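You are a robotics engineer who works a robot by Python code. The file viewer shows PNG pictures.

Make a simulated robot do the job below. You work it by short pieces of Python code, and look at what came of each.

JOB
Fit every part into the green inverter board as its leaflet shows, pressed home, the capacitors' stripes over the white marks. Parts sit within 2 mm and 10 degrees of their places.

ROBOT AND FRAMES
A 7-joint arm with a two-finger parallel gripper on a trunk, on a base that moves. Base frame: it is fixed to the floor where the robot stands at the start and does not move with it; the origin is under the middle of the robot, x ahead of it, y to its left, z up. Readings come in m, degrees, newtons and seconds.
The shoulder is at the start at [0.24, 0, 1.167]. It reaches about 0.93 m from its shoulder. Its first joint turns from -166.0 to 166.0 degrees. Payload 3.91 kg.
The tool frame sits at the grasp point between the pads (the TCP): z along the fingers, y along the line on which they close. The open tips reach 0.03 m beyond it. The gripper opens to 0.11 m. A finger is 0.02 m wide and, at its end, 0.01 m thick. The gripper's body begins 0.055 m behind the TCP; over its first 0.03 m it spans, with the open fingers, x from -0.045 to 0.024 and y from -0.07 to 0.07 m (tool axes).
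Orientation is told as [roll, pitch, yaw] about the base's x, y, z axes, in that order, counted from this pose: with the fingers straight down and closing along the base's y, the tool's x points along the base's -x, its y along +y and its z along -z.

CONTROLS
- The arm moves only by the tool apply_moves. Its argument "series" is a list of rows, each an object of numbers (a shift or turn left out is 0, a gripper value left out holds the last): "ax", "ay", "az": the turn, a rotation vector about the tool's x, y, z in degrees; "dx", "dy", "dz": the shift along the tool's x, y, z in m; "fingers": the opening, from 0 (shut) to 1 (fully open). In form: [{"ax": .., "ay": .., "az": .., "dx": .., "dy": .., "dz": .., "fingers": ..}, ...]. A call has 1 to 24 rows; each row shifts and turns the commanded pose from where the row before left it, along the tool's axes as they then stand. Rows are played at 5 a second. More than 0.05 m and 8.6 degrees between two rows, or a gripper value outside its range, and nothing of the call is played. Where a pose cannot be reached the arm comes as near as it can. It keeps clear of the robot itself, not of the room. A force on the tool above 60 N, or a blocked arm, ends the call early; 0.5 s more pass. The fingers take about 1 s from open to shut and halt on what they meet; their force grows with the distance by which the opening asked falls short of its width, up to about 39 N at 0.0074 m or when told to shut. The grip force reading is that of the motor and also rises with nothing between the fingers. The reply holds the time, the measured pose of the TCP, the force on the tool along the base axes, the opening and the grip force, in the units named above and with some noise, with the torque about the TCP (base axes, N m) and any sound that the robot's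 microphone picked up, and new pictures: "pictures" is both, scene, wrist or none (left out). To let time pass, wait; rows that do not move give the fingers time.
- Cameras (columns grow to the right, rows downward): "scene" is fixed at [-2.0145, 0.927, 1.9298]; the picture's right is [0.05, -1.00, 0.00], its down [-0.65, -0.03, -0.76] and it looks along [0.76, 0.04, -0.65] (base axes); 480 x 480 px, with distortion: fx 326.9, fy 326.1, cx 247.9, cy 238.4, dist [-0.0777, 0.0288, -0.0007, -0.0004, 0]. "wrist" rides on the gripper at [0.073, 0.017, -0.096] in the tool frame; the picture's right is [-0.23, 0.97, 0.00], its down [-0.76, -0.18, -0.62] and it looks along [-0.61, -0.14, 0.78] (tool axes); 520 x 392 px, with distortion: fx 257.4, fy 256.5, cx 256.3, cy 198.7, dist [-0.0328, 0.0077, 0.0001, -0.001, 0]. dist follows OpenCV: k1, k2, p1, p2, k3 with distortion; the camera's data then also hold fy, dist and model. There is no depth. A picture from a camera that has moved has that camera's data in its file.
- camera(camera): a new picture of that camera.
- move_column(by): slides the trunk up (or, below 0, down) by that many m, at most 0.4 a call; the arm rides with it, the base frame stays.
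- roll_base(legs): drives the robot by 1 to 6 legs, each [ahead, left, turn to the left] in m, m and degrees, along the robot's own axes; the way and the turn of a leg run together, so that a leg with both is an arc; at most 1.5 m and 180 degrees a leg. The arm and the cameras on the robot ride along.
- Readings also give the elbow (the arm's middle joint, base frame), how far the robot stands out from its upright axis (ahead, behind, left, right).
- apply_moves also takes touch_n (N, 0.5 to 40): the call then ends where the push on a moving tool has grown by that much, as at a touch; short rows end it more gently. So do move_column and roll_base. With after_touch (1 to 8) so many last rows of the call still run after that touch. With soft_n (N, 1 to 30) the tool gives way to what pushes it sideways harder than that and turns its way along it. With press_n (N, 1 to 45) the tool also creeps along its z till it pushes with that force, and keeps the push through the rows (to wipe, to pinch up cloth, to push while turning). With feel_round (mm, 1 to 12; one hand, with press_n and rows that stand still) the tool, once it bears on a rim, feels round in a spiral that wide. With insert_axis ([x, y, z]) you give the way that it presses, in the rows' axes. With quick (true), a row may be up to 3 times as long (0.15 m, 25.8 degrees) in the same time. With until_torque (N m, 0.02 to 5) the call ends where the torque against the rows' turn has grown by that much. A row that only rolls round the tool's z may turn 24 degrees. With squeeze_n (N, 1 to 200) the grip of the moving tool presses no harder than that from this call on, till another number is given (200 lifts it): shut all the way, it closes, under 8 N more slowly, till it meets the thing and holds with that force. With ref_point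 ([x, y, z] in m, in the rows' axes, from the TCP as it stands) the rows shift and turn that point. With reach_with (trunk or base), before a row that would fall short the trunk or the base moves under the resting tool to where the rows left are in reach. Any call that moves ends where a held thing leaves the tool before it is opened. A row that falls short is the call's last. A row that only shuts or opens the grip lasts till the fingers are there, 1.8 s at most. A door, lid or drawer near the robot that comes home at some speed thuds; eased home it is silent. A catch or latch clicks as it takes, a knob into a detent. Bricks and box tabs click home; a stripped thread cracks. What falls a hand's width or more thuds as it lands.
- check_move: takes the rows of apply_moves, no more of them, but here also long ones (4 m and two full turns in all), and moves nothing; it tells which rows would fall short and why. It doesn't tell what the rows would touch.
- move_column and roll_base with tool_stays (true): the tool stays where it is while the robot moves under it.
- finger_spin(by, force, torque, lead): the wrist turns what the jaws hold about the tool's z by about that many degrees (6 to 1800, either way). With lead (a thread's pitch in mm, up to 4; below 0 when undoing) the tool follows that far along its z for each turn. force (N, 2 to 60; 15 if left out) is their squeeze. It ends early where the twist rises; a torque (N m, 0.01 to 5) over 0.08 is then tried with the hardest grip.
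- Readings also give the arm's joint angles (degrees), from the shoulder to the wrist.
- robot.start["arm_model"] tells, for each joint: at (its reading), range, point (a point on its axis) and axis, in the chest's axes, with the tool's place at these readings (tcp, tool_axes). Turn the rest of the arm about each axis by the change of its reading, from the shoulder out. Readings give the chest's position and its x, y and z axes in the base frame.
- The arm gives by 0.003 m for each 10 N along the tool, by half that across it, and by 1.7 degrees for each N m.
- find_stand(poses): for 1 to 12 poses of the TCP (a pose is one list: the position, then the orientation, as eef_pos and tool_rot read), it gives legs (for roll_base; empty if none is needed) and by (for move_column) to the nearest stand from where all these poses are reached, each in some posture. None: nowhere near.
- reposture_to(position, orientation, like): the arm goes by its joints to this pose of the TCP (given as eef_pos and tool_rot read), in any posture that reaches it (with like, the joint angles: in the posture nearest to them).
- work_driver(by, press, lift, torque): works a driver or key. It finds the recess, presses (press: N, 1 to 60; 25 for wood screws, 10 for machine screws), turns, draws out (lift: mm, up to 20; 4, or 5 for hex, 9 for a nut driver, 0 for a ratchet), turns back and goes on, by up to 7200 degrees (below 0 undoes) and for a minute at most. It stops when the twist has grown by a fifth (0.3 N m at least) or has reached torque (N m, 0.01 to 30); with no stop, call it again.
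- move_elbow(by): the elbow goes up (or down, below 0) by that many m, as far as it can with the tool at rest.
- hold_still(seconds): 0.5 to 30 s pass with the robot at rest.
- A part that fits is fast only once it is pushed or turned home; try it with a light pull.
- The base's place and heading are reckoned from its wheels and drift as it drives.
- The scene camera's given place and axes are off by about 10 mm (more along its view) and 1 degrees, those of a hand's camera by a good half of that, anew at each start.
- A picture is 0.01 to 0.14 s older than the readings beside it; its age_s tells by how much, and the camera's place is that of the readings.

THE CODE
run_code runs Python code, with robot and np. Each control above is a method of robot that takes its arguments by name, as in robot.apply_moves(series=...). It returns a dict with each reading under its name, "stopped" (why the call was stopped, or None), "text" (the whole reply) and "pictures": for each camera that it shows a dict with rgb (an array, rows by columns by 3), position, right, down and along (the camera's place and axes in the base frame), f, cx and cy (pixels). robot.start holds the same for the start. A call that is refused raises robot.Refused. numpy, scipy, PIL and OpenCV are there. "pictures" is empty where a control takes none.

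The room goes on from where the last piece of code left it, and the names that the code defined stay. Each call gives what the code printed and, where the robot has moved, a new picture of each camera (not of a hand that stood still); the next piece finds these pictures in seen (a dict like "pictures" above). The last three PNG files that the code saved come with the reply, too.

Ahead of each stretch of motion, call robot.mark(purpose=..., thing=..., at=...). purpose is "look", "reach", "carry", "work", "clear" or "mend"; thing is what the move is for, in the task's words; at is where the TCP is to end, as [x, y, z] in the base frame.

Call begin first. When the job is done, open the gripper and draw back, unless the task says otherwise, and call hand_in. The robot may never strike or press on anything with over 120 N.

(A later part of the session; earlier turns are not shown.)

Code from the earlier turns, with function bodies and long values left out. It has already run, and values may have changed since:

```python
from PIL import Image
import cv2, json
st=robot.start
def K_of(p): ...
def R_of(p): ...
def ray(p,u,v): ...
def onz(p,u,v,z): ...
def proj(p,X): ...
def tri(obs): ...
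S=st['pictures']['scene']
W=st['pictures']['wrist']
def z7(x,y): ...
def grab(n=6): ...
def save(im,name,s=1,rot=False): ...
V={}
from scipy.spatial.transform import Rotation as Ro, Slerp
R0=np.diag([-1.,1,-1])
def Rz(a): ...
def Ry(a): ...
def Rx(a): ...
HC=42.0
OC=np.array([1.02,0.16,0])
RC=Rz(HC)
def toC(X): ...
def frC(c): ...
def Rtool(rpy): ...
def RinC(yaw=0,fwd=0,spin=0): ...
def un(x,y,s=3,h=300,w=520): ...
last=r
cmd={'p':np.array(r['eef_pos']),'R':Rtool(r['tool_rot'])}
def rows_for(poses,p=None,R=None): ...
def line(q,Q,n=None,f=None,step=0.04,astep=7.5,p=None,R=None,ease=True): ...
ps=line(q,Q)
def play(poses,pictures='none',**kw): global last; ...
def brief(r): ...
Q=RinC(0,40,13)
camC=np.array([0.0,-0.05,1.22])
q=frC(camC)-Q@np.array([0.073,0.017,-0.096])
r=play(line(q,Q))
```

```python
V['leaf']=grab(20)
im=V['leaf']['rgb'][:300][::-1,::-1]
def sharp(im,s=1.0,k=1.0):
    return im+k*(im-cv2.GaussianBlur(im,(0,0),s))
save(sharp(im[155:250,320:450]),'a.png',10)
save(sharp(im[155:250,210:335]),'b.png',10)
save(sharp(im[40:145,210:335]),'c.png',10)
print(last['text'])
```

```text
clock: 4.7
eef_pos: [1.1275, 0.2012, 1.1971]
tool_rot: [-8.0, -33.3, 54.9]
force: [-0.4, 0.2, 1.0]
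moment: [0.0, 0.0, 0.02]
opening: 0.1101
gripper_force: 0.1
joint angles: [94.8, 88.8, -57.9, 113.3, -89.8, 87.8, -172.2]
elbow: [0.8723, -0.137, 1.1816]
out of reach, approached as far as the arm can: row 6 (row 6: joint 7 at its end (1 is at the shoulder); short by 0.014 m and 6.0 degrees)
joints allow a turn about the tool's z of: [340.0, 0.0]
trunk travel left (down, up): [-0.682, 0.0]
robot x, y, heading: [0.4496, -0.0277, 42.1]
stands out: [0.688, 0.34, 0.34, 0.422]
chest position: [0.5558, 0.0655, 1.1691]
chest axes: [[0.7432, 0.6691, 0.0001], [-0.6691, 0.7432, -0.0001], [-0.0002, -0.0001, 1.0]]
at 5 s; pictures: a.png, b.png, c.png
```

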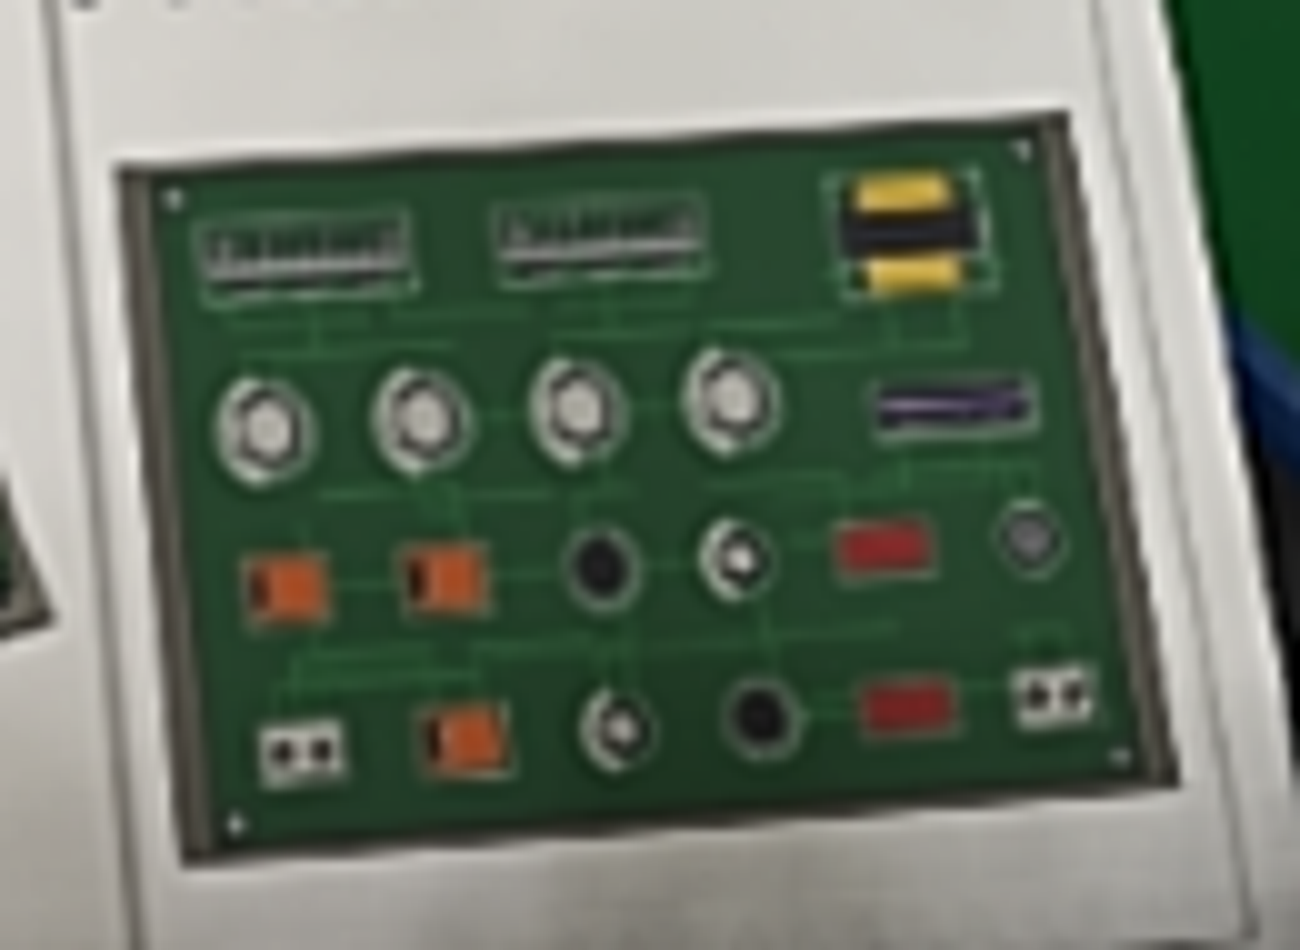

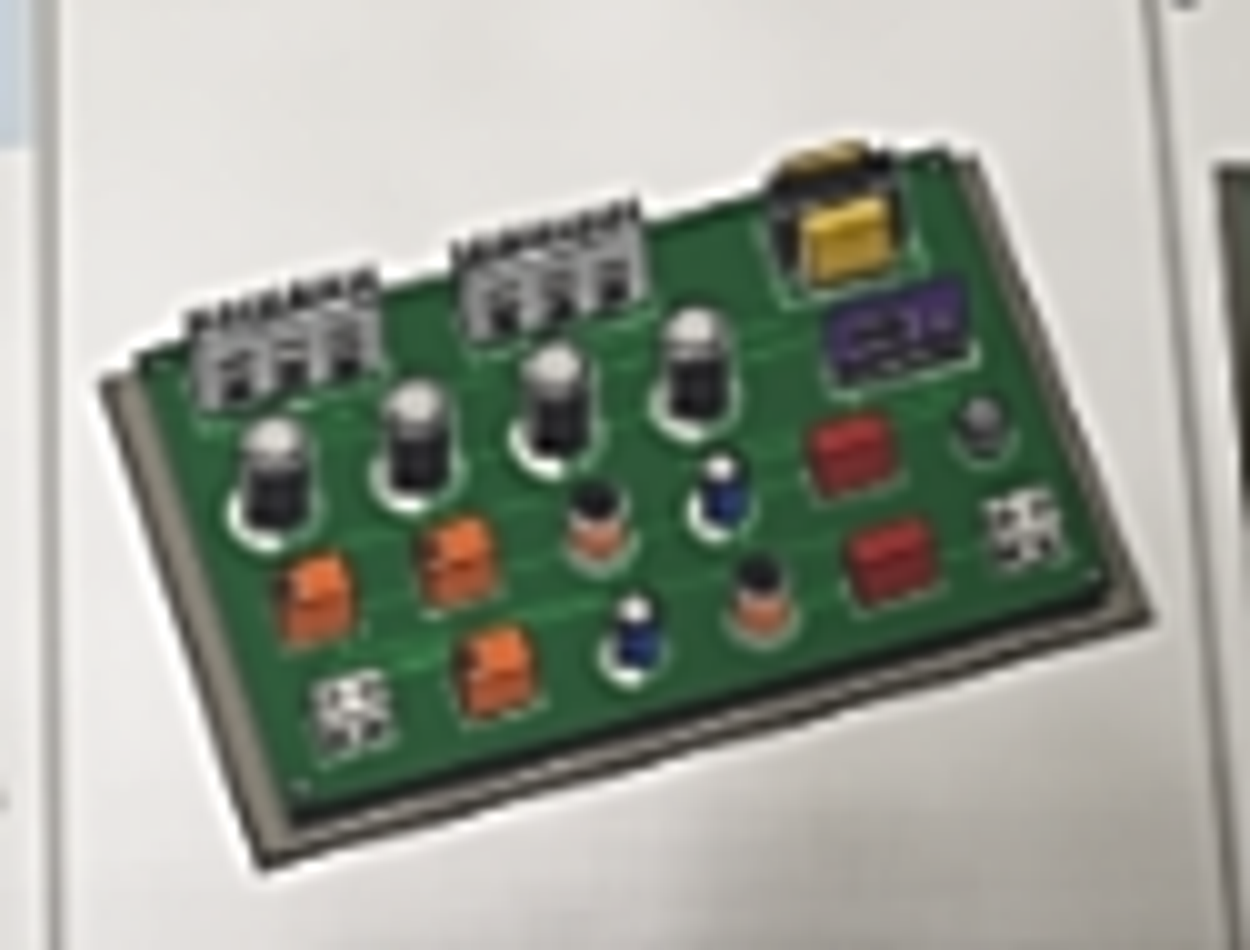

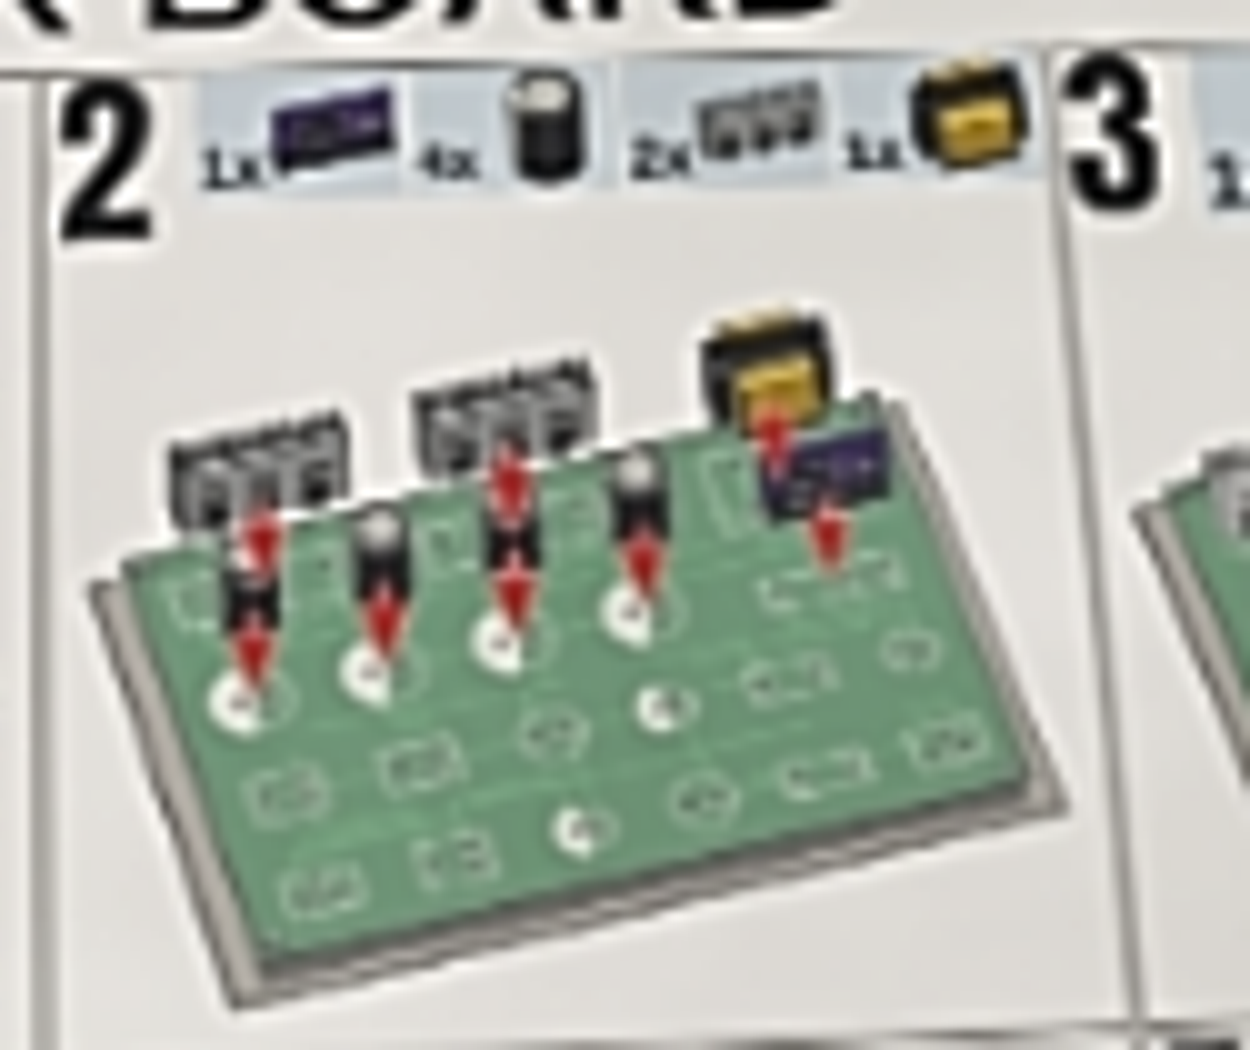

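```python
AM=st['arm_model']
def fk(J):
    T=np.eye(4); pts=[]
    for j in range(7):
        a=np.array(AM['axis'][j],float);a/=np.linalg.norm(a);p=np.array(AM['point'][j])
        pts.append(T[:3,:3]@p+T[:3,3])
        R=Ro.from_rotvec(a*np.radians(J[j]-AM['at'][j])).as_matrix()
        M=np.eye(4);M[:3,:3]=R;M[:3,3]=p-R@p;T=T@M
    return T[:3,:3]@np.array(AM['tcp'])+T[:3,3],T[:3,:3]@np.array(AM['tool_axes']).T,pts
p_,R_,pts=fk(last['joint angles']); ch=np.array(last['chest axes']).T
print(ch@p_+last['chest position'],last['eef_pos'],ch@pts[3]+last['chest position'],last['elbow'])
from scipy.optimize import least_squares
def ik(p,R,J0,ez):
    def f(J):
        a,B,pts=fk(J); return np.r_[(a-p)*10,Ro.from_matrix(B.T@R).as_rotvec(),(pts[3][2]-ez)*3]
    s=least_squares(f,J0); return s.x,s.cost,fk(s.x)[2][3]
for px in [(148,100),(230,150),(318,202)]: print('wall',np.round(toC(onz(W,*px,0)),3))
for px in [(472,107),(440,150)]: print('panel',[np.round(toC(onz(S,*px,z)),3) for z in (0.8,0.9,1.0,1.1,1.2)])
for bi,bl in [(-0.53,-0.02),(-0.53,-0.08)]:
  print(bi,bl)
  for c in [(0.17,-0.29),(0.03,-0.29),(0.17,0.28),(0.02,0.28),(0.02,-0.03)]:
    for ez in (0.05,):
      for z in (1.03,1.12):
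        J,cost,el=ik(np.array([c[0]-bi-0.14,c[1]-bl,z-1.167]),R0,AM['at'],ez)
        print('  ',c,z,np.round(J),round(cost,5),np.round(el,2))
```

```text
[1.12711591 0.19967264 1.19607543] [1.1275, 0.2012, 1.1971] [ 0.87175938 -0.13655854  1.18036466] [0.8723, -0.137, 1.1816]
wall [-0.845 -0.583  0.   ]
wall [-0.362 -0.589  0.   ]
wall [ 0.308 -0.586  0.   ]
panel [array([-0.547, -1.509,  0.8  ]), array([-0.653, -1.145,  0.9  ]), array([-0.758, -0.782,  1.   ]), array([-0.864, -0.418,  1.1  ]), array([-0.97 , -0.054,  1.2  ])]
panel [array([-0.843, -0.143,  0.8  ]), array([-0.923,  0.1  ,  0.9  ]), array([-1.002,  0.343,  1.   ]), array([-1.082,  0.586,  1.1  ]), array([-1.161,  0.829,  1.2  ])]
-0.53 -0.02
   (0.17, -0.29) 1.03 [  78.   98.  -87.   95.  -82.   92. -163.] 0.0 [ 0.21 -0.34  0.05]
   (0.17, -0.29) 1.12 [  76.   96.  -73.   91.  -83.  107. -163.] 0.0 [ 0.22 -0.34  0.05]
   (0.03, -0.29) 1.03 [ 101.   97.  -84.  119.  -80.   92. -161.] 0.0 [ 0.07 -0.36  0.05]
   (0.03, -0.29) 1.12 [  97.   96.  -69.  115.  -75.  106. -160.] 0.0 [ 0.09 -0.36  0.05]
   (0.17, 0.28) 1.03 [  13.   98.  -88.   91.  -82.   92. -101.] 0.0 [ 0.46 -0.05  0.05]
   (0.17, 0.28) 1.12 [  10.   96.  -73.   87.  -84.  107. -102.] 0.0 [ 0.46 -0.03  0.05]
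   (0.02, 0.28) 1.03 [-103.   97. -276.  117. -279.   92.  166.] 0.0 [0.05 0.36 0.05]
   (0.02, 0.28) 1.12 [ 12.  96. -70. 112. -76. 106. -77.] 0.0 [ 0.46 -0.04  0.05]
   (0.02, -0.03) 1.03 [  72.   97.  -79.  139.  -77.   92. -112.] 0.0 [ 0.24 -0.33  0.05]
   (0.02, -0.03) 1.12 [  69.   95.  -63.  134.  -67.  105. -110.] 0.0 [ 0.26 -0.32  0.05]
-0.53 -0.08
   (0.17, -0.29) 1.03 [  76.   98.  -86.  101.  -82.   92. -154.] 0.0 [ 0.22 -0.34  0.05]
   (0.17, -0.29) 1.12 [  73.   96.  -72.   97.  -81.  107. -154.] 0.0 [ 0.24 -0.33  0.05]
   (0.03, -0.29) 1.03 [  97.   97.  -82.  126.  -80.   92. -150.] 0.0 [ 0.09 -0.36  0.05]
   (0.03, -0.29) 1.12 [  94.   96.  -68.  121.  -73.  106. -149.] 0.0 [ 0.11 -0.36  0.05]
   (0.17, 0.28) 1.03 [   4.   98.  -89.   82.  -82.   92. -101.] 0.0 [0.46 0.01 0.05]
   (0.17, 0.28) 1.12 [   1.   96.  -74.   78.  -87.  107. -102.] 0.0 [0.46 0.03 0.05]
   (0.02, 0.28) 1.03 [  5.  98. -85. 108. -81.  92. -77.] 0.0 [0.46 0.   0.05]
   (0.02, 0.28) 1.12 [-101.   96. -289.  104. -101. -106.   -5.] 0.0 [0.06 0.36 0.05]
   (0.02, -0.03) 1.03 [  61.   97.  -80.  138.  -78.   92. -102.] 0.0 [ 0.3  -0.3   0.05]
   (0.02, -0.03) 1.12 [  57.   95.  -63.  133.  -67.  105. -100.] 0.0 [ 0.32 -0.28  0.05]
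at 5 s; pictures: none, as the robot has not moved
```

```python
robot.mark(purpose="reach",thing="transformer",at=frC([0.16,-0.05,1.03]).tolist())
r=robot.roll_base(legs=[[0.0,-0.28,0]],tool_stays=True); last=r
print(r['text'])
cmd['p']=np.array(r['eef_pos']); cmd['R']=Rtool(r['tool_rot'])
def view(name,n=10):
    p=grab(n); p['J']=last['joint angles']; p['open']=last['opening']; p['eef']=np.array(last['eef_pos']); p['rot']=last['tool_rot']; V[name]=p; return p
view('t0')
save(V['t0']['rgb'][:300],'a.png',3,True)
print(toC([*r['robot x, y, heading'][:2],0]))
```

```text
clock: 13.4
eef_pos: [1.1222, 0.2031, 1.1976]
tool_rot: [-7.8, -33.2, 55.2]
force: [-0.1, 0.2, 0.2]
moment: [-0.03, 0.0, 0.04]
opening: 0.1101
gripper_force: 0.0
joint angles: [73.6, 103.4, -59.3, 131.6, -89.9, 87.7, -128.3]
elbow: [1.1146, -0.2125, 1.2718]
trunk travel left (down, up): [-0.685, -0.002]
robot x, y, heading: [0.6217, -0.2213, 42.3]
stands out: [0.689, 0.34, 0.34, 0.389]
chest position: [0.7273, -0.1255, 1.1703]
chest axes: [[0.7404, 0.6722, 0.0], [-0.6722, 0.7404, 0.0], [0.0, 0.0, 1.0]]
stops so far: 1
stopped in leg 1: the robot was blocked (the scanner: something stands in the base's way); the commanded pose is now the measured one
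[-0.55113408 -0.0168464   0.        ]
at 13 s; pictures: scene, wrist, a.png
```

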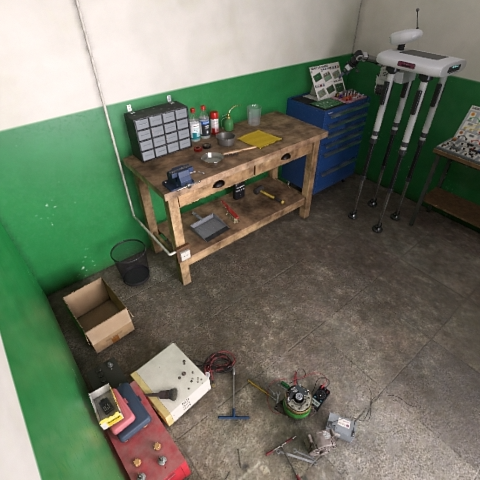

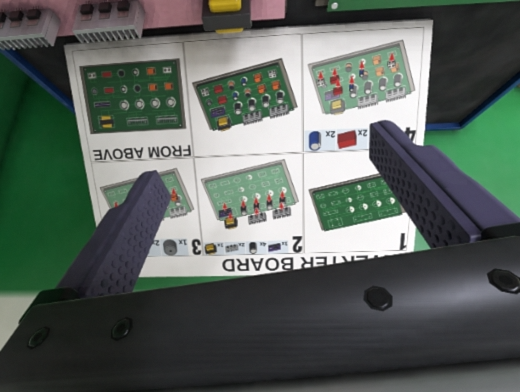

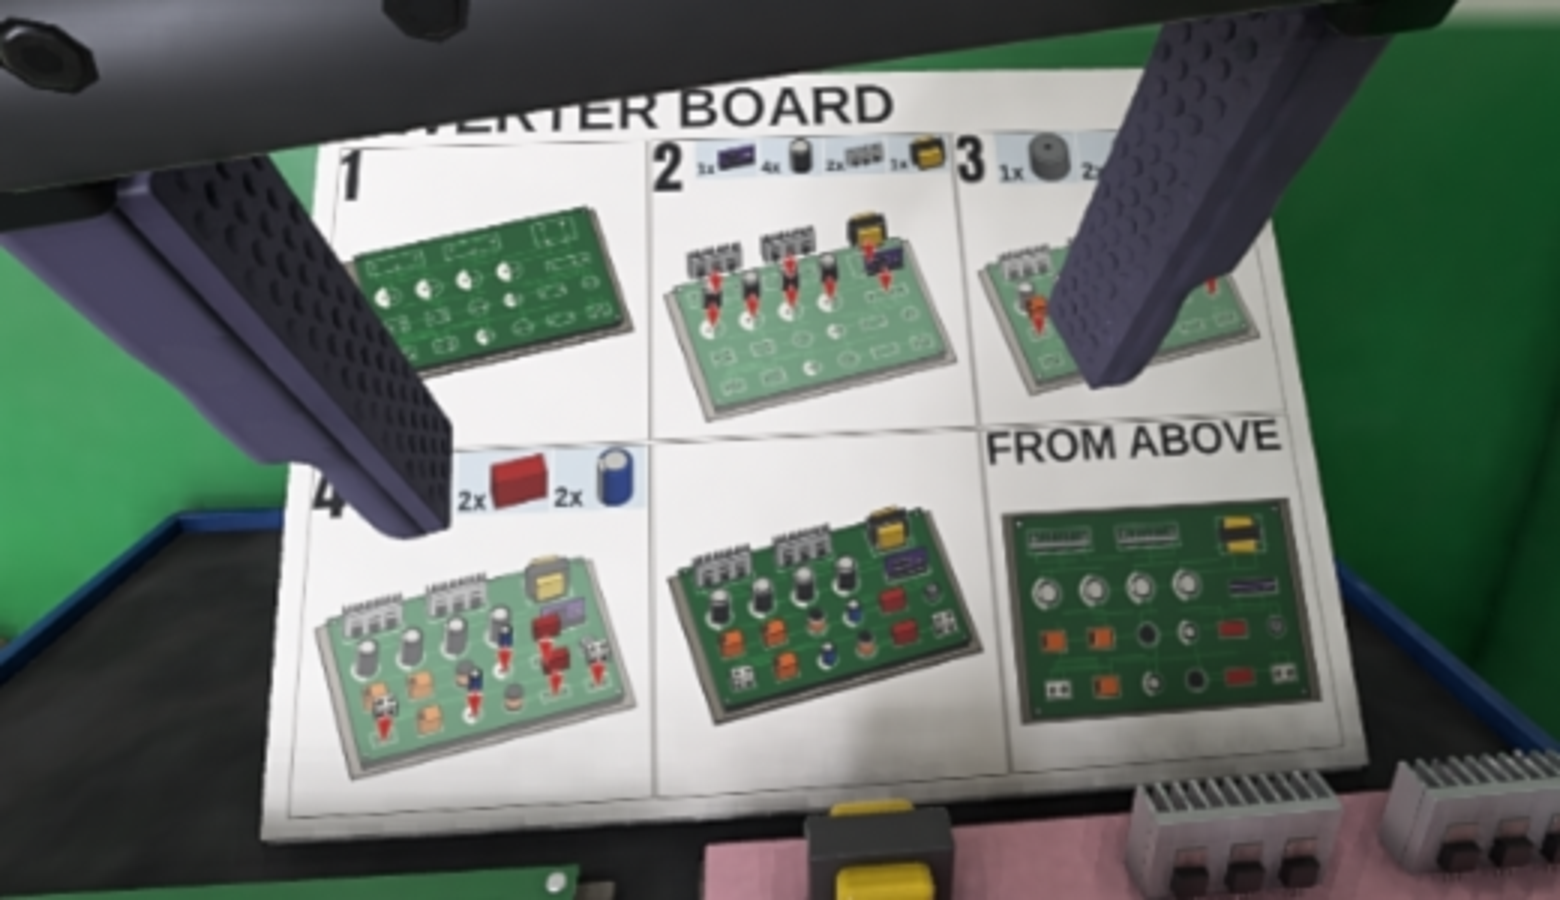

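```python
r=play(line(frC([0.115,-0.02,1.16]),RinC(0,0,0))); brief(r)
view('t1')
save(V['t1']['rgb'][:300],'a.png',3,True)
```

```text
t 14.9 C [ 0.1158 -0.0196  1.1617] cmd [ 0.115 -0.02   1.16 ] rot [-0.1, -0.3, 42.0] F [0.5, -0.5, -0.5] M [0.0, -0.02, 0.01] open 0.1101 gf 0.1 stop None J [59.7, 106.7, -71.0, 110.7, -67.4, 100.9, -123.8]
at 15 s; pictures: scene, wrist, a.png
```

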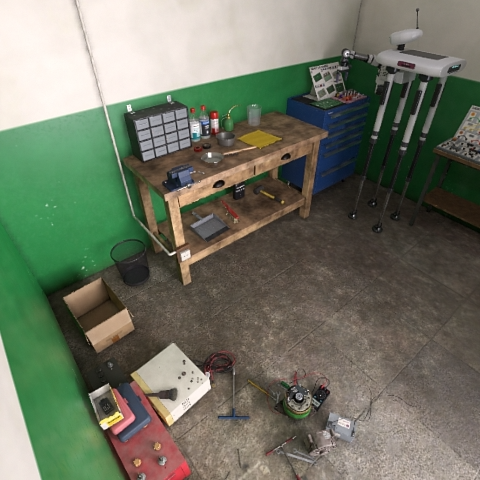

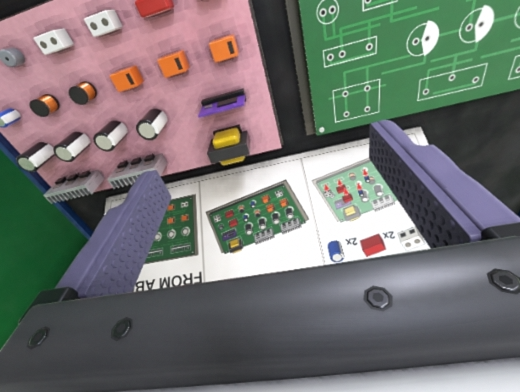

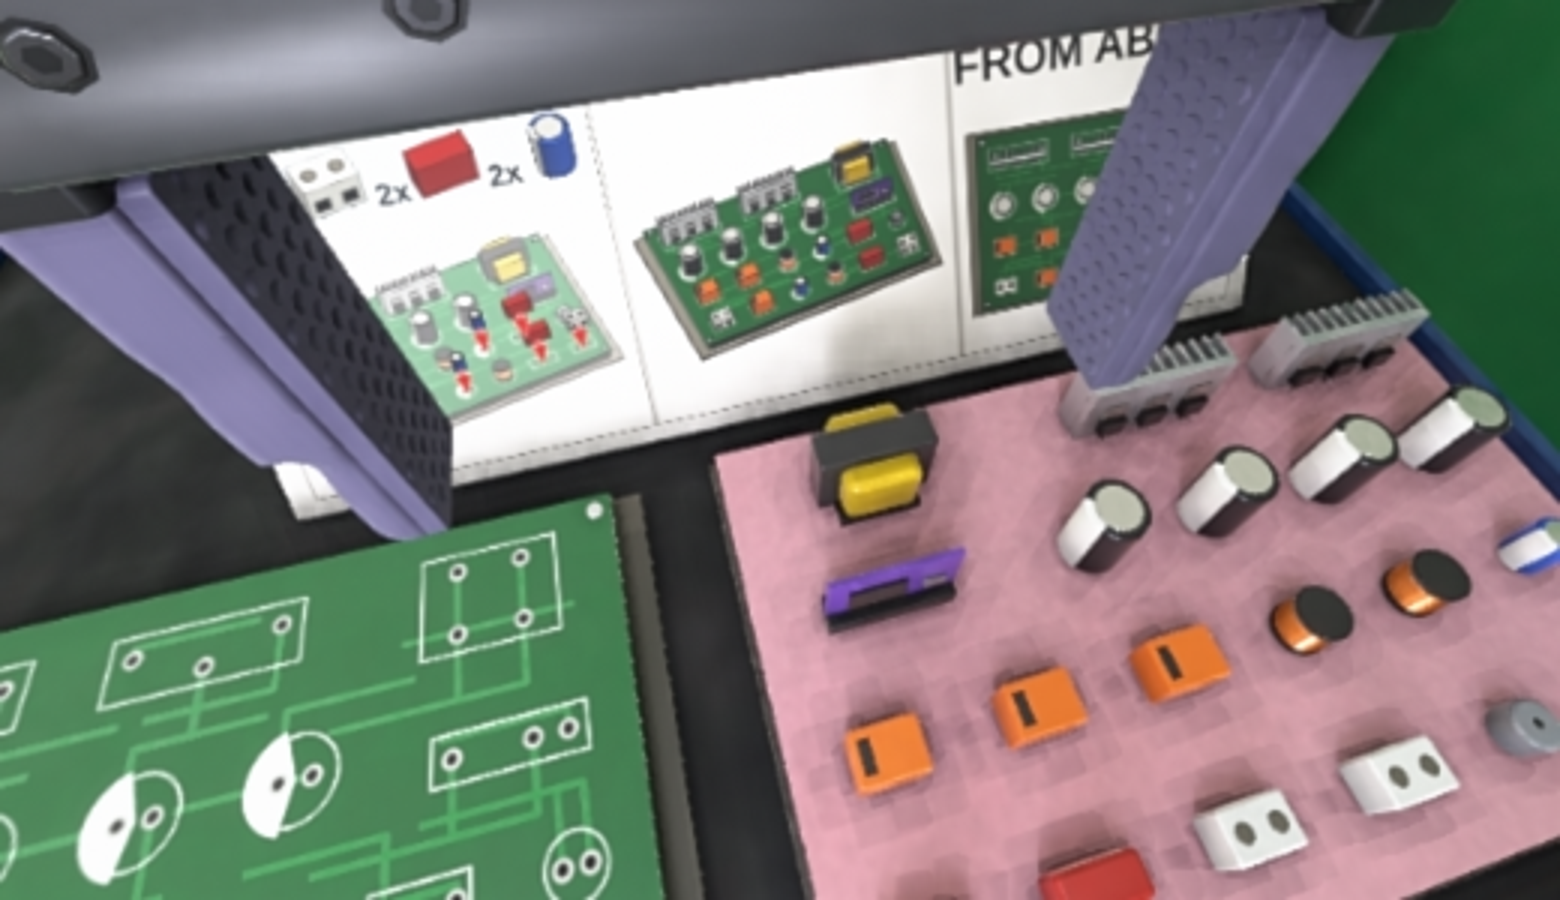

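```python
rs=[robot.camera(camera='wrist') for i in range(8)]
print(rs[0].keys(), rs[0]['text'])
for x in rs: p=x['pictures']['wrist']; print(np.round(toC(p['position']),4),p['along'],p['age_s'])
print(toC(V['t1']['position']),V['t1']['along'])
for k in ('a','leaf','t0','t1'):
    print(k,V[k]['position'])
```

```text
dict_keys(['stopped', 'text', 'taken', 'pictures']) taken
[ 4.240e-02 -1.200e-03  1.256e+00] [ 0.5474  0.3024 -0.7803] 0.019
[ 4.240e-02 -1.200e-03  1.256e+00] [ 0.5474  0.3024 -0.7803] 0.019
[ 4.240e-02 -1.200e-03  1.256e+00] [ 0.5474  0.3024 -0.7803] 0.019
[ 4.240e-02 -1.200e-03  1.256e+00] [ 0.5474  0.3024 -0.7803] 0.019
[ 4.240e-02 -1.200e-03  1.256e+00] [ 0.5474  0.3024 -0.7803] 0.019
[ 4.240e-02 -1.200e-03  1.256e+00] [ 0.5474  0.3024 -0.7803] 0.019
[ 4.240e-02 -1.200e-03  1.256e+00] [ 0.5474  0.3024 -0.7803] 0.019
[ 4.240e-02 -1.200e-03  1.256e+00] [ 0.5474  0.3024 -0.7803] 0.019
[ 4.24046695e-02 -1.17643588e-03  1.25600000e+00] [ 0.5474  0.3024 -0.7803]
a [0.9787 0.152  1.3043]
leaf [1.0391 0.127  1.234 ]
t0 [1.0344 0.1292 1.2338]
t1 [1.0523 0.1875 1.256 ]
at 15 s; pictures: none, as the robot has not moved
```

```python
def crop(p,u,v,w=40,h=None,s=12,name='a.png',pts=None,k=0.7,gamma=1.0,ret=False):
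    # upright crop centred on raw pixel (u,v); axes labelled in raw pixel coordinates
    h=h or w
    im=p['rgb'].astype(np.float32); im=sharp(im,1.0,k) if k else im
    im=255*(np.clip(im,0,255)/255)**gamma
    u=int(round(u));v=int(round(v))
    M=np.array([[-1/s,0,u+w],[0,-1/s,v+h]],float)
    out=cv2.warpAffine(im,M,(int(2*w*s),int(2*h*s)),flags=cv2.INTER_CUBIC|cv2.WARP_INVERSE_MAP)
    out=np.ascontiguousarray(np.clip(out,0,255).astype(np.uint8))
    if pts is not None:
        for P in pts:
            P=np.atleast_2d(P); X=np.stack([(u+w-P[:,0])*s,(v+h-P[:,1])*s],1)
            if len(P)==1: cv2.circle(out,tuple(np.round(X[0]*16).astype(int)),40,(0,255,255),-1,cv2.LINE_AA,4)
            else: cv2.polylines(out,[np.round(X*16).astype(np.int32)],False,(0,255,255),1,cv2.LINE_AA,4)
    if ret: return out
    Image.fromarray(out).save(name)
    return lambda x,y:(u+w-x/s,v+h-y/s)
print(np.std(rs[0]['pictures']['wrist']['rgb'].astype(float)-rs[1]['pictures']['wrist']['rgb']))
for nm,o in dict(tFL=[('t1',(820,462)),('t0',(805,850)),('a',(824,340))],tFR=[('t1',(937,438)),('t0',(953,840)),('a',(913,320))],tBL=[('t1',(812,434)),('t0',(808,818))],tBR=[('t1',(926,410)),('t0',(948,808))],
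   dot=[('t1',(594,511)),('t0',(556,882)),('a',(654,383))],foam=[('t1',(716,458)),('t0',(706,846)),('a',(745,348))],
   cap1=[('t1',(1122,508)),('a',(1047,373))],cap3=[('t1',(1368,440)),('a',(1240,328))],hs=[('t1',(1428,313)),('a',(1298,243))],rel=[('t1',(934,767)),('a',(906,543))]).items():
    X,e=tri([(V[k],*un(*px)) for k,px in o]); print(nm,np.round(toC(X),4),e)
```

```text
1.7753609454859638
tFL [ 0.1624 -0.0409  1.0088] [array([-0.6,  0.2]), array([-0.6,  5.1]), array([ 0.5, -3. ])]
tFR [ 0.1628 -0.0851  1.0092] [array([-1.1,  1.1]), array([0.8, 4.8]), array([ 0.2, -3.4])]
tBL [ 0.1844 -0.0429  0.9882] [array([ 0.4, -0.3]), array([-0.5,  0.3])]
tBR [ 0.1843 -0.0902  0.9895] [array([-0.1,  0.1]), array([ 0.1, -0.2])]
dot [0.1747 0.0412 0.9819] [array([-1.9,  0.3]), array([-0.1,  4.9]), array([ 0.7, -2.9])]
foam [ 0.1898 -0.0069  0.9754] [array([-1.3,  0.4]), array([-0.1,  4.2]), array([ 0.7, -2.7])]
cap1 [ 0.1173 -0.1283  1.0239] [array([-0.8,  0.3]), array([ 0.5, -0.3])]
cap3 [ 0.1225 -0.23    1.0173] [array([-1.2,  0.9]), array([ 0.8, -0.7])]
hs [ 0.1697 -0.3009  1.0096] [array([-0.3,  0.4]), array([ 0.2, -0.3])]
rel [ 0.0635 -0.0475  1.0121] [array([-0.8,  0. ]), array([ 0.6, -0.1])]
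at 15 s; pictures: none, as the robot has not moved
```

```python
r=play(line(frC([0.155,-0.06,1.09]),RinC(0,0,0),f=0.065/0.11,n=4)+line(frC([0.155,-0.06,1.09]),RinC(0,0,0),n=1,p=frC([0.155,-0.06,1.09]))); brief(r)
view('t2')
print(toC(V['t2']['position']))
save(V['t2']['rgb'][:300],'a.png',3,True)
```

```text
t 16.9 C [ 0.1558 -0.0594  1.0891] cmd [ 0.155 -0.06   1.09 ] rot [-0.1, -0.2, 42.0] F [-0.1, 0.4, -0.1] M [-0.01, 0.02, 0.03] open 0.0649 gf 0.1 stop None J [60.6, 100.5, -79.1, 107.3, -76.6, 97.0, -131.2]
[ 0.08312811 -0.04188088  1.1857    ]
at 17 s; pictures: scene, wrist, a.png
```

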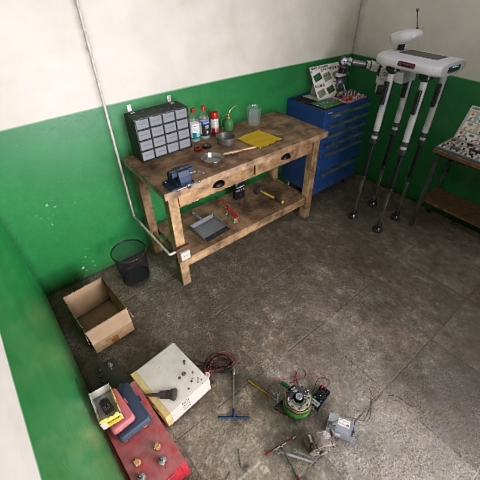

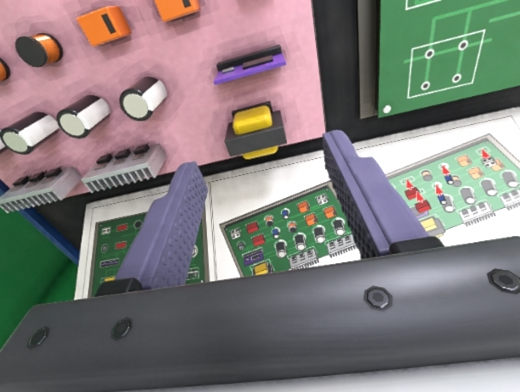

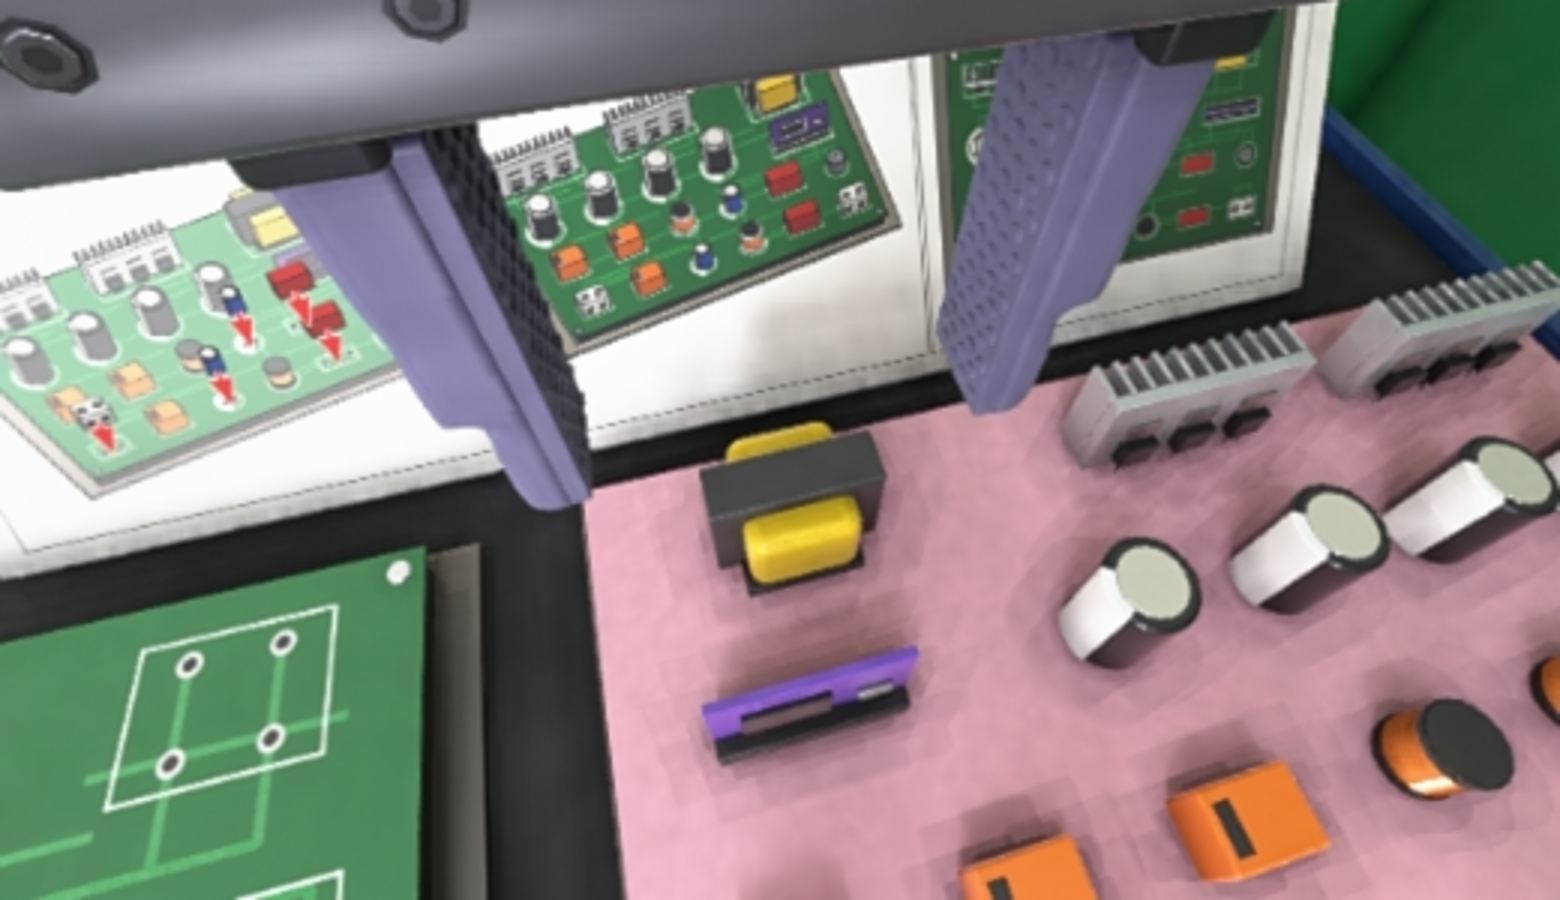

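```python
TC=np.array([0.073,0.017,-0.096])
RTC=R0.T@R_of(W); u_,_,vt=np.linalg.svd(RTC); RTC=u_@vt
print(RTC)
toolcam=dict(W); toolcam.update(position=TC,right=RTC[:,0],down=RTC[:,1],along=RTC[:,2])
def fing(o,cam=toolcam):
    L=[]
    for s in (-1,1):
        L.append(proj(cam,[[0.01,s*o/2,-0.03],[0.01,s*o/2,0.03],[-0.01,s*o/2,0.03],[-0.01,s*o/2,-0.03]]))
    return L
A=[crop(V['t1'],385,150,35,s=10,pts=fing(0.1101),ret=True,gamma=0.7),crop(V['t1'],150,195,35,s=10,pts=fing(0.1101),ret=True,gamma=0.7)]
B=[crop(V['t2'],340,155,35,s=10,pts=fing(0.0649),ret=True,gamma=0.7),crop(V['t2'],190,185,35,s=10,pts=fing(0.0649),ret=True,gamma=0.7)]
Image.fromarray(np.vstack([np.hstack(A),np.hstack(B)])).save('a.png')
```

```text
[[-2.28894679e-01 -7.61823783e-01 -6.05996493e-01]
 [ 9.73451193e-01 -1.79126179e-01 -1.42501179e-01]
 [ 1.09504053e-05 -6.22525771e-01  7.82599300e-01]]
at 17 s; pictures: a.png
```

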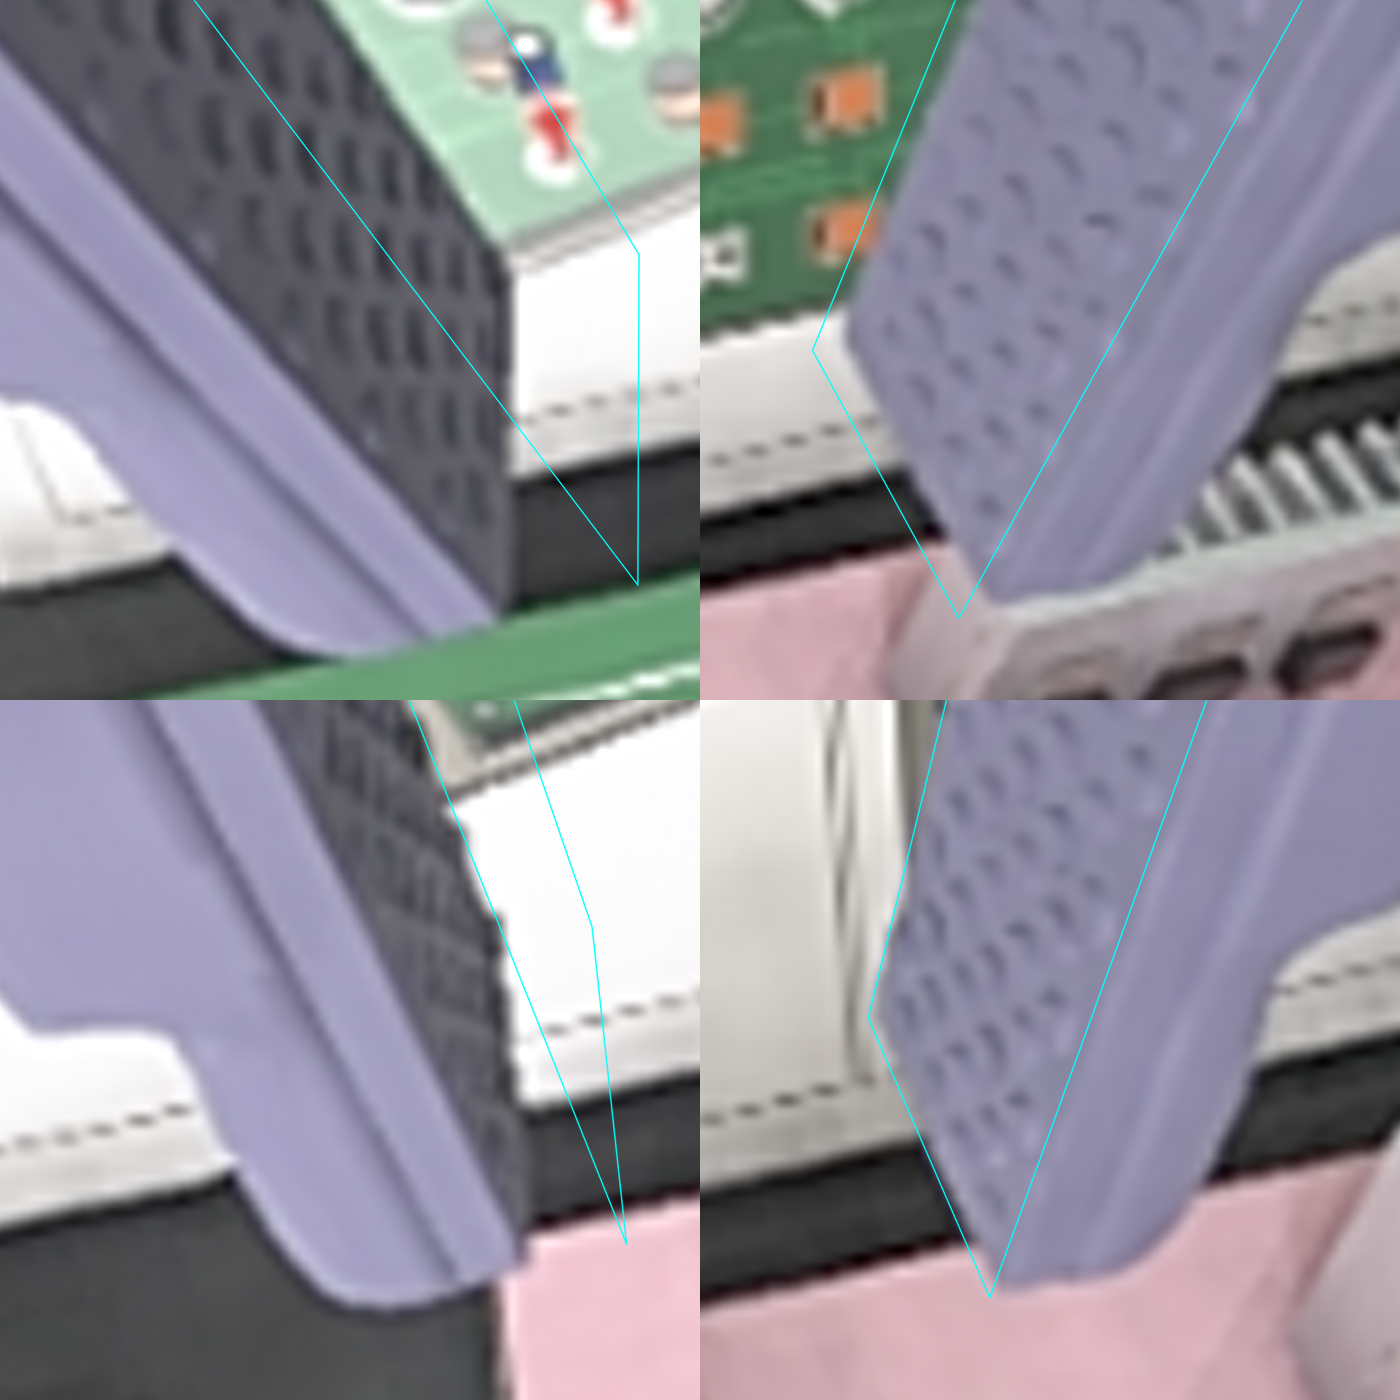

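```python
def ortho(p,z,i0,i1,l0,l1,res=0.00025,im=None):
    # upright: rows go from far (i1) to near (i0), columns from left (l1) to right (l0)
    I=np.arange(i1,i0,-res); L=np.arange(l1,l0,-res)
    G=np.stack([np.repeat(I[:,None],len(L),1),np.repeat(L[None],len(I),0),np.full((len(I),len(L)),z)],-1)
    uv=fproj(p,frC(G.reshape(-1,3))).reshape(len(I),len(L),2).astype(np.float32)
    return cv2.remap((p['rgb'] if im is None else im).astype(np.float32),uv[...,0],uv[...,1],cv2.INTER_CUBIC)
DIST=np.array(W['dist'])
def c2px(c):
    x=c[...,0]/c[...,2];y=c[...,1]/c[...,2];r2=x*x+y*y;k1,k2,p1,p2,_=DIST
    g=1+k1*r2+k2*r2*r2
    return np.stack([257.4*(x*g+2*p1*x*y+p2*(r2+2*x*x))+256.3,256.5*(y*g+p1*(r2+2*y*y)+2*p2*x*y)+198.7],-1)
def fproj(p,X): return c2px((np.atleast_2d(X)-p['position'])@R_of(p))
o=ortho(V['a'],0.985,-0.01,0.19,0.02,0.32,0.0002)
save(o,'a.png')
```

```text
at 17 s; pictures: a.png
```

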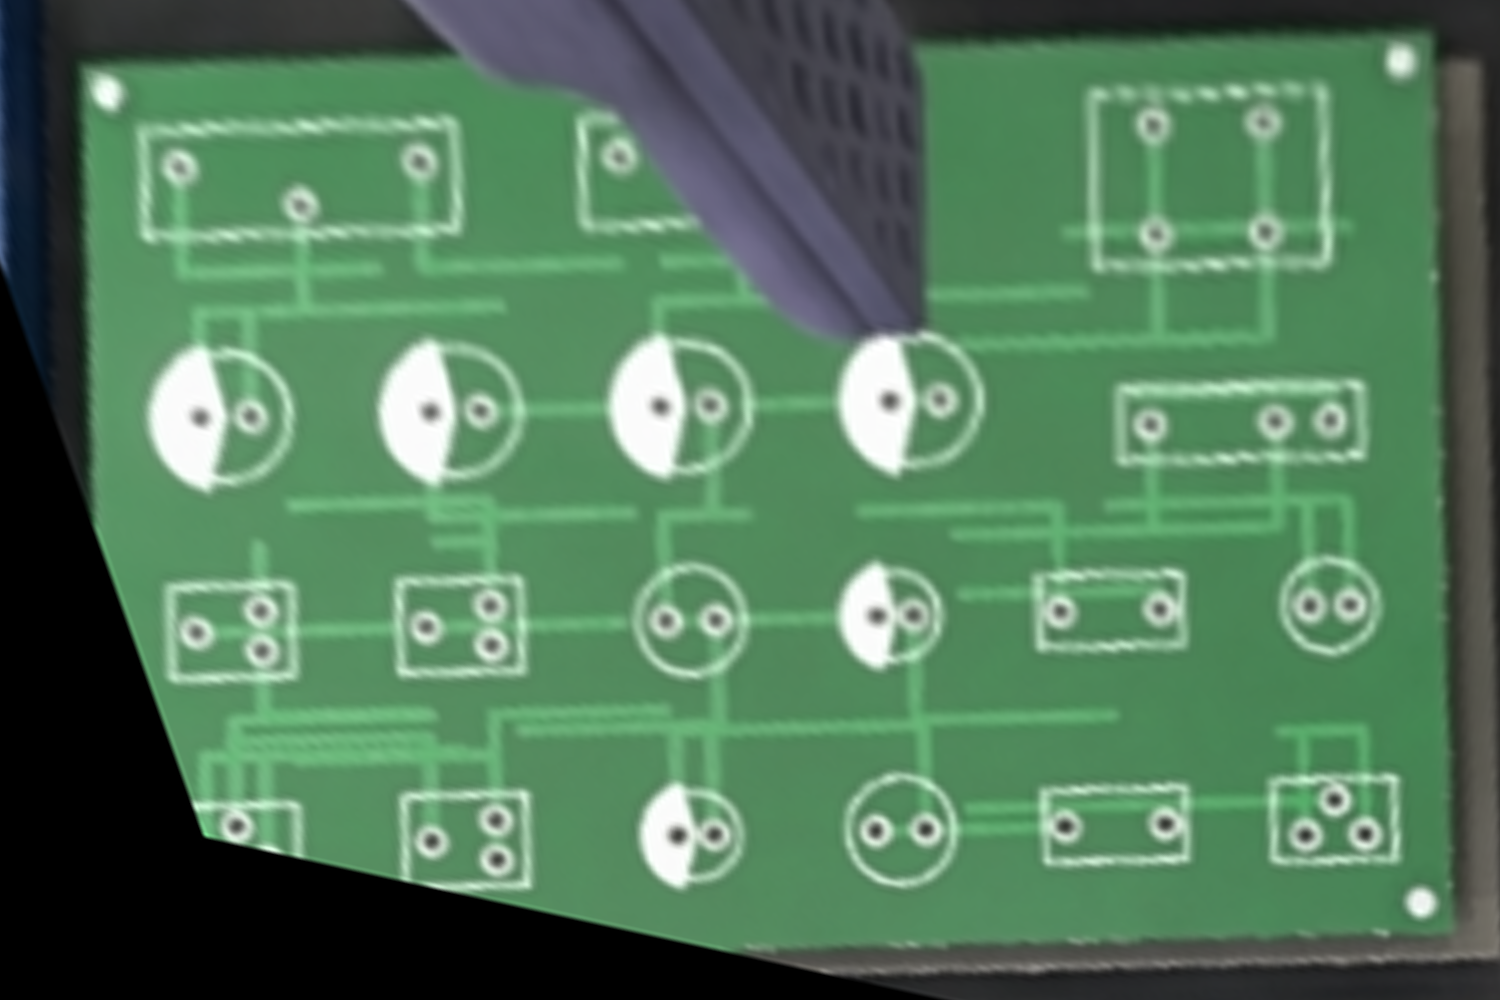

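```python
HP=dict(hs1=[(180,166),(301,204),(420,161)],hs2=[(620,157),(741,195),(860,152)],tr=[(1153,126),(1263,123),(1156,235),(1266,232)],
 c1=[(201,417),(251,416)],c2=[(431,412),(481,411)],c3=[(661,406),(711,405)],c4=[(890,401),(940,400)],mod=[(1150,425),(1275,421),(1330,420)],
 r1=[(197,632),(261,611),(262,651)],r2=[(426,627),(490,606),(491,646)],l1=[(666,621),(716,620)],b1=[(877,616),(914,615)],f1=[(1060,612),(1160,610)],bz=[(1310,606),(1350,605)],
 t1=[(237,826),(208,861),(268,860)],r3=[(432,841),(496,820),(497,860)],b2=[(678,835),(715,834)],l2=[(876,831),(926,829)],f2=[(1066,827),(1166,824)],t2=[(1335,800),(1306,835),(1366,834)])
H={}
for k,l in HP.items():
    for i,(x,y) in enumerate(l): H[(k,i)]=np.array([0.19-y*0.0002,0.32-x*0.0002,0.985])
res=0.0002
yy,xx=np.mgrid[-14:15,-14:15]*res; rr=np.hypot(xx,yy)
def holes_in(p,Hs,srch=0.0025,thr=0.75):
    out={}
    im=p['rgb'][...,0]*0.6+p['rgb'][...,2]*0.4
    for k,c in Hs.items():
        uv=fproj(p,frC(c))[0]
        if not(6<uv[0]<513 and 6<uv[1]<300): continue
        dist=np.linalg.norm(frC(c)-p['position']); sig=max(0.75*dist/257/res,1.5)
        T=cv2.GaussianBlur((rr>0.00135).astype(np.float32),(0,0),sig,borderType=cv2.BORDER_REPLICATE); M=(rr<0.0022).astype(np.float32)
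        n=int(srch/res)+14
        o=ortho(p,c[2],c[0]-(n+0.5)*res,c[0]+n*res,c[1]-(n+0.5)*res,c[1]+n*res,res,im)
        m=cv2.matchTemplate(o,T,cv2.TM_CCOEFF_NORMED,mask=M); m=np.nan_to_num(m,nan=-1,posinf=-1,neginf=-1)
        m2=cv2.matchTemplate(o,((T-(T*M).sum()/M.sum())*M).astype(np.float32),cv2.TM_CCORR)
        y,x=np.unravel_index(np.argmax(m2*(m>0.5)),m.shape)
        if m[y,x]<thr or min(x,y)==0 or x==m.shape[1]-1 or y==m.shape[0]-1: continue
        dx=0.5*(m2[y,x-1]-m2[y,x+1])/(m2[y,x-1]-2*m2[y,x]+m2[y,x+1]); dy=0.5*(m2[y-1,x]-m2[y+1,x])/(m2[y-1,x]-2*m2[y,x]+m2[y+1,x])
        if max(abs(dx),abs(dy))>1: continue
        # contrast test: dark grey middle, white ring
        pat=o[y:y+29,x:x+29]; ring=pat[(rr>0.0017)&(rr<0.0023)]; mid=pat[rr<0.0007].mean()
        if np.percentile(ring,10)-mid<30: continue
        q=c+np.array([(n-14-y-dy)*res,(n-14-x-dx)*res,0])
        out[k]=fproj(p,frC(q))[0]
    return out
OBS={}
OBS['a']=holes_in(V['a'],H); print(len(OBS['a']),[k for k in H if k not in OBS['a']])
for k,uv in OBS['a'].items(): H[k]=toC(onz(V['a'],*uv,0.985))
for nm,px in (('t1',(458,634)),('t2',(170,764))):
    d=toC(onz(V[nm],*un(*px),0.985))-H[('tr',2)]; print(nm,d)
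    OBS[nm]=holes_in(V[nm],{k:v+d for k,v in H.items()},0.003); print(list(OBS[nm]))
    for k,uv in OBS[nm].items(): print(k,np.round((toC(onz(V[nm],*uv,0.985))-H[k])*1000,2)[:2])
```

```text
45 [('hs2', 1), ('hs2', 2), ('t1', 0), ('t1', 1), ('t1', 2)]
t1 [-0.00418528  0.00224201  0.        ]
[('hs2', 0), ('hs2', 1), ('hs2', 2), ('tr', 0), ('tr', 1), ('tr', 2), ('tr', 3), ('c3', 0), ('c3', 1), ('c4', 0), ('c4', 1), ('mod', 0), ('mod', 1), ('mod', 2), ('bz', 0), ('bz', 1)]
('hs2', 0) [-4.84  2.39]
('hs2', 1) [-4.38  2.62]
('hs2', 2) [-4.27  2.75]
('tr', 0) [-4.07  2.46]
('tr', 1) [-3.89  2.62]
('tr', 2) [-4.22  2.49]
('tr', 3) [-4.05  2.38]
('c3', 0) [-4.45  2.05]
('c3', 1) [-4.4   2.09]
('c4', 0) [-4.35  2.09]
('c4', 1) [-4.26  2.27]
('mod', 0) [-3.96  2.38]
('mod', 1) [-3.96  2.39]
('mod', 2) [-3.98  2.49]
('bz', 0) [-3.63  2.22]
('bz', 1) [-3.69  2.41]
t2 [-0.00441088  0.00212792  0.        ]
[('tr', 0), ('tr', 1), ('tr', 2), ('tr', 3)]
('tr', 0) [-4.08  2.22]
('tr', 1) [-3.84  2.29]
('tr', 2) [-4.27  2.19]
('tr', 3) [-4.1   2.01]
at 17 s; pictures: none, as the robot has not moved
```

```python
man=[dict(t0=(717,722),t1=(708,359),t2=(572,354),leaf=(710,724),a=(737,272)),dict(t0=(984,650),t1=(942,262),t2=(902,225),leaf=(976,652),a=(921,200)),
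     dict(t0=(354,778),t2=(94,498),leaf=(346,780),a=(478,346)),dict(t0=(1008,513),t1=(966,134),leaf=(997,515),a=(938,100)),dict(t0=(667,576),t1=(634,243),leaf=(660,578),a=(684,181))]
P=[]
for m in man:
    X,e=tri([(V[k],*un(*px)) for k,px in m.items() if k in('t0','t1','t2')]); P.append(toC(X)); print(np.round(toC(X),4),e)
# leaflet plane: bottom edge near in 0.195,z 0.98
def leafpts(a,b,pl): # a: left coordinate, b: distance up the slope
    i0,tilt,yaw=pl
    return np.stack([i0+b*np.sin(tilt)-a*yaw,a+0*b,0.985+b*np.cos(tilt)],-1)
def lortho(p,pl,res=0.0005):
    A=np.arange(0.16,-0.27,-res);B=np.arange(0.29,-0.01,-res)
    G=leafpts(A[None]+0*B[:,None],B[:,None]+0*A[None],pl)
    uv=fproj(p,frC(G.reshape(-1,3))).reshape(len(B),len(A),2).astype(np.float32)
    return cv2.remap(p['rgb'].astype(np.float32),uv[...,0],uv[...,1],cv2.INTER_CUBIC),uv
pl=(0.197,np.radians(22),0.0)
LO={k:lortho(V[k],pl) for k in ('t0','t1','t2','a','leaf')}
save(np.vstack([np.hstack([LO['t0'][0],LO['t1'][0]]),np.hstack([LO['t2'][0],LO['a'][0]])]),'a.png')
```

```text
[ 0.2307 -0.0085  0.9861] [array([0.4, 1.8]), array([ 0.9, -0.2]), array([-2.2, -1.7])]
[ 0.2574 -0.123   0.9906] [array([-0.2,  0.6]), array([0.3, 0.4]), array([-0.1, -1.4])]
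[0.2116 0.1263 0.9848] [array([1. , 2.5]), array([-3. , -2.3])]
[ 0.2887 -0.1389  1.0371] [array([ 0.2, -0.2]), array([-0.2,  0.2])]
[0.264  0.0117 1.0283] [array([-0.1,  0. ]), array([ 0.1, -0.1])]
at 17 s; pictures: a.png
```

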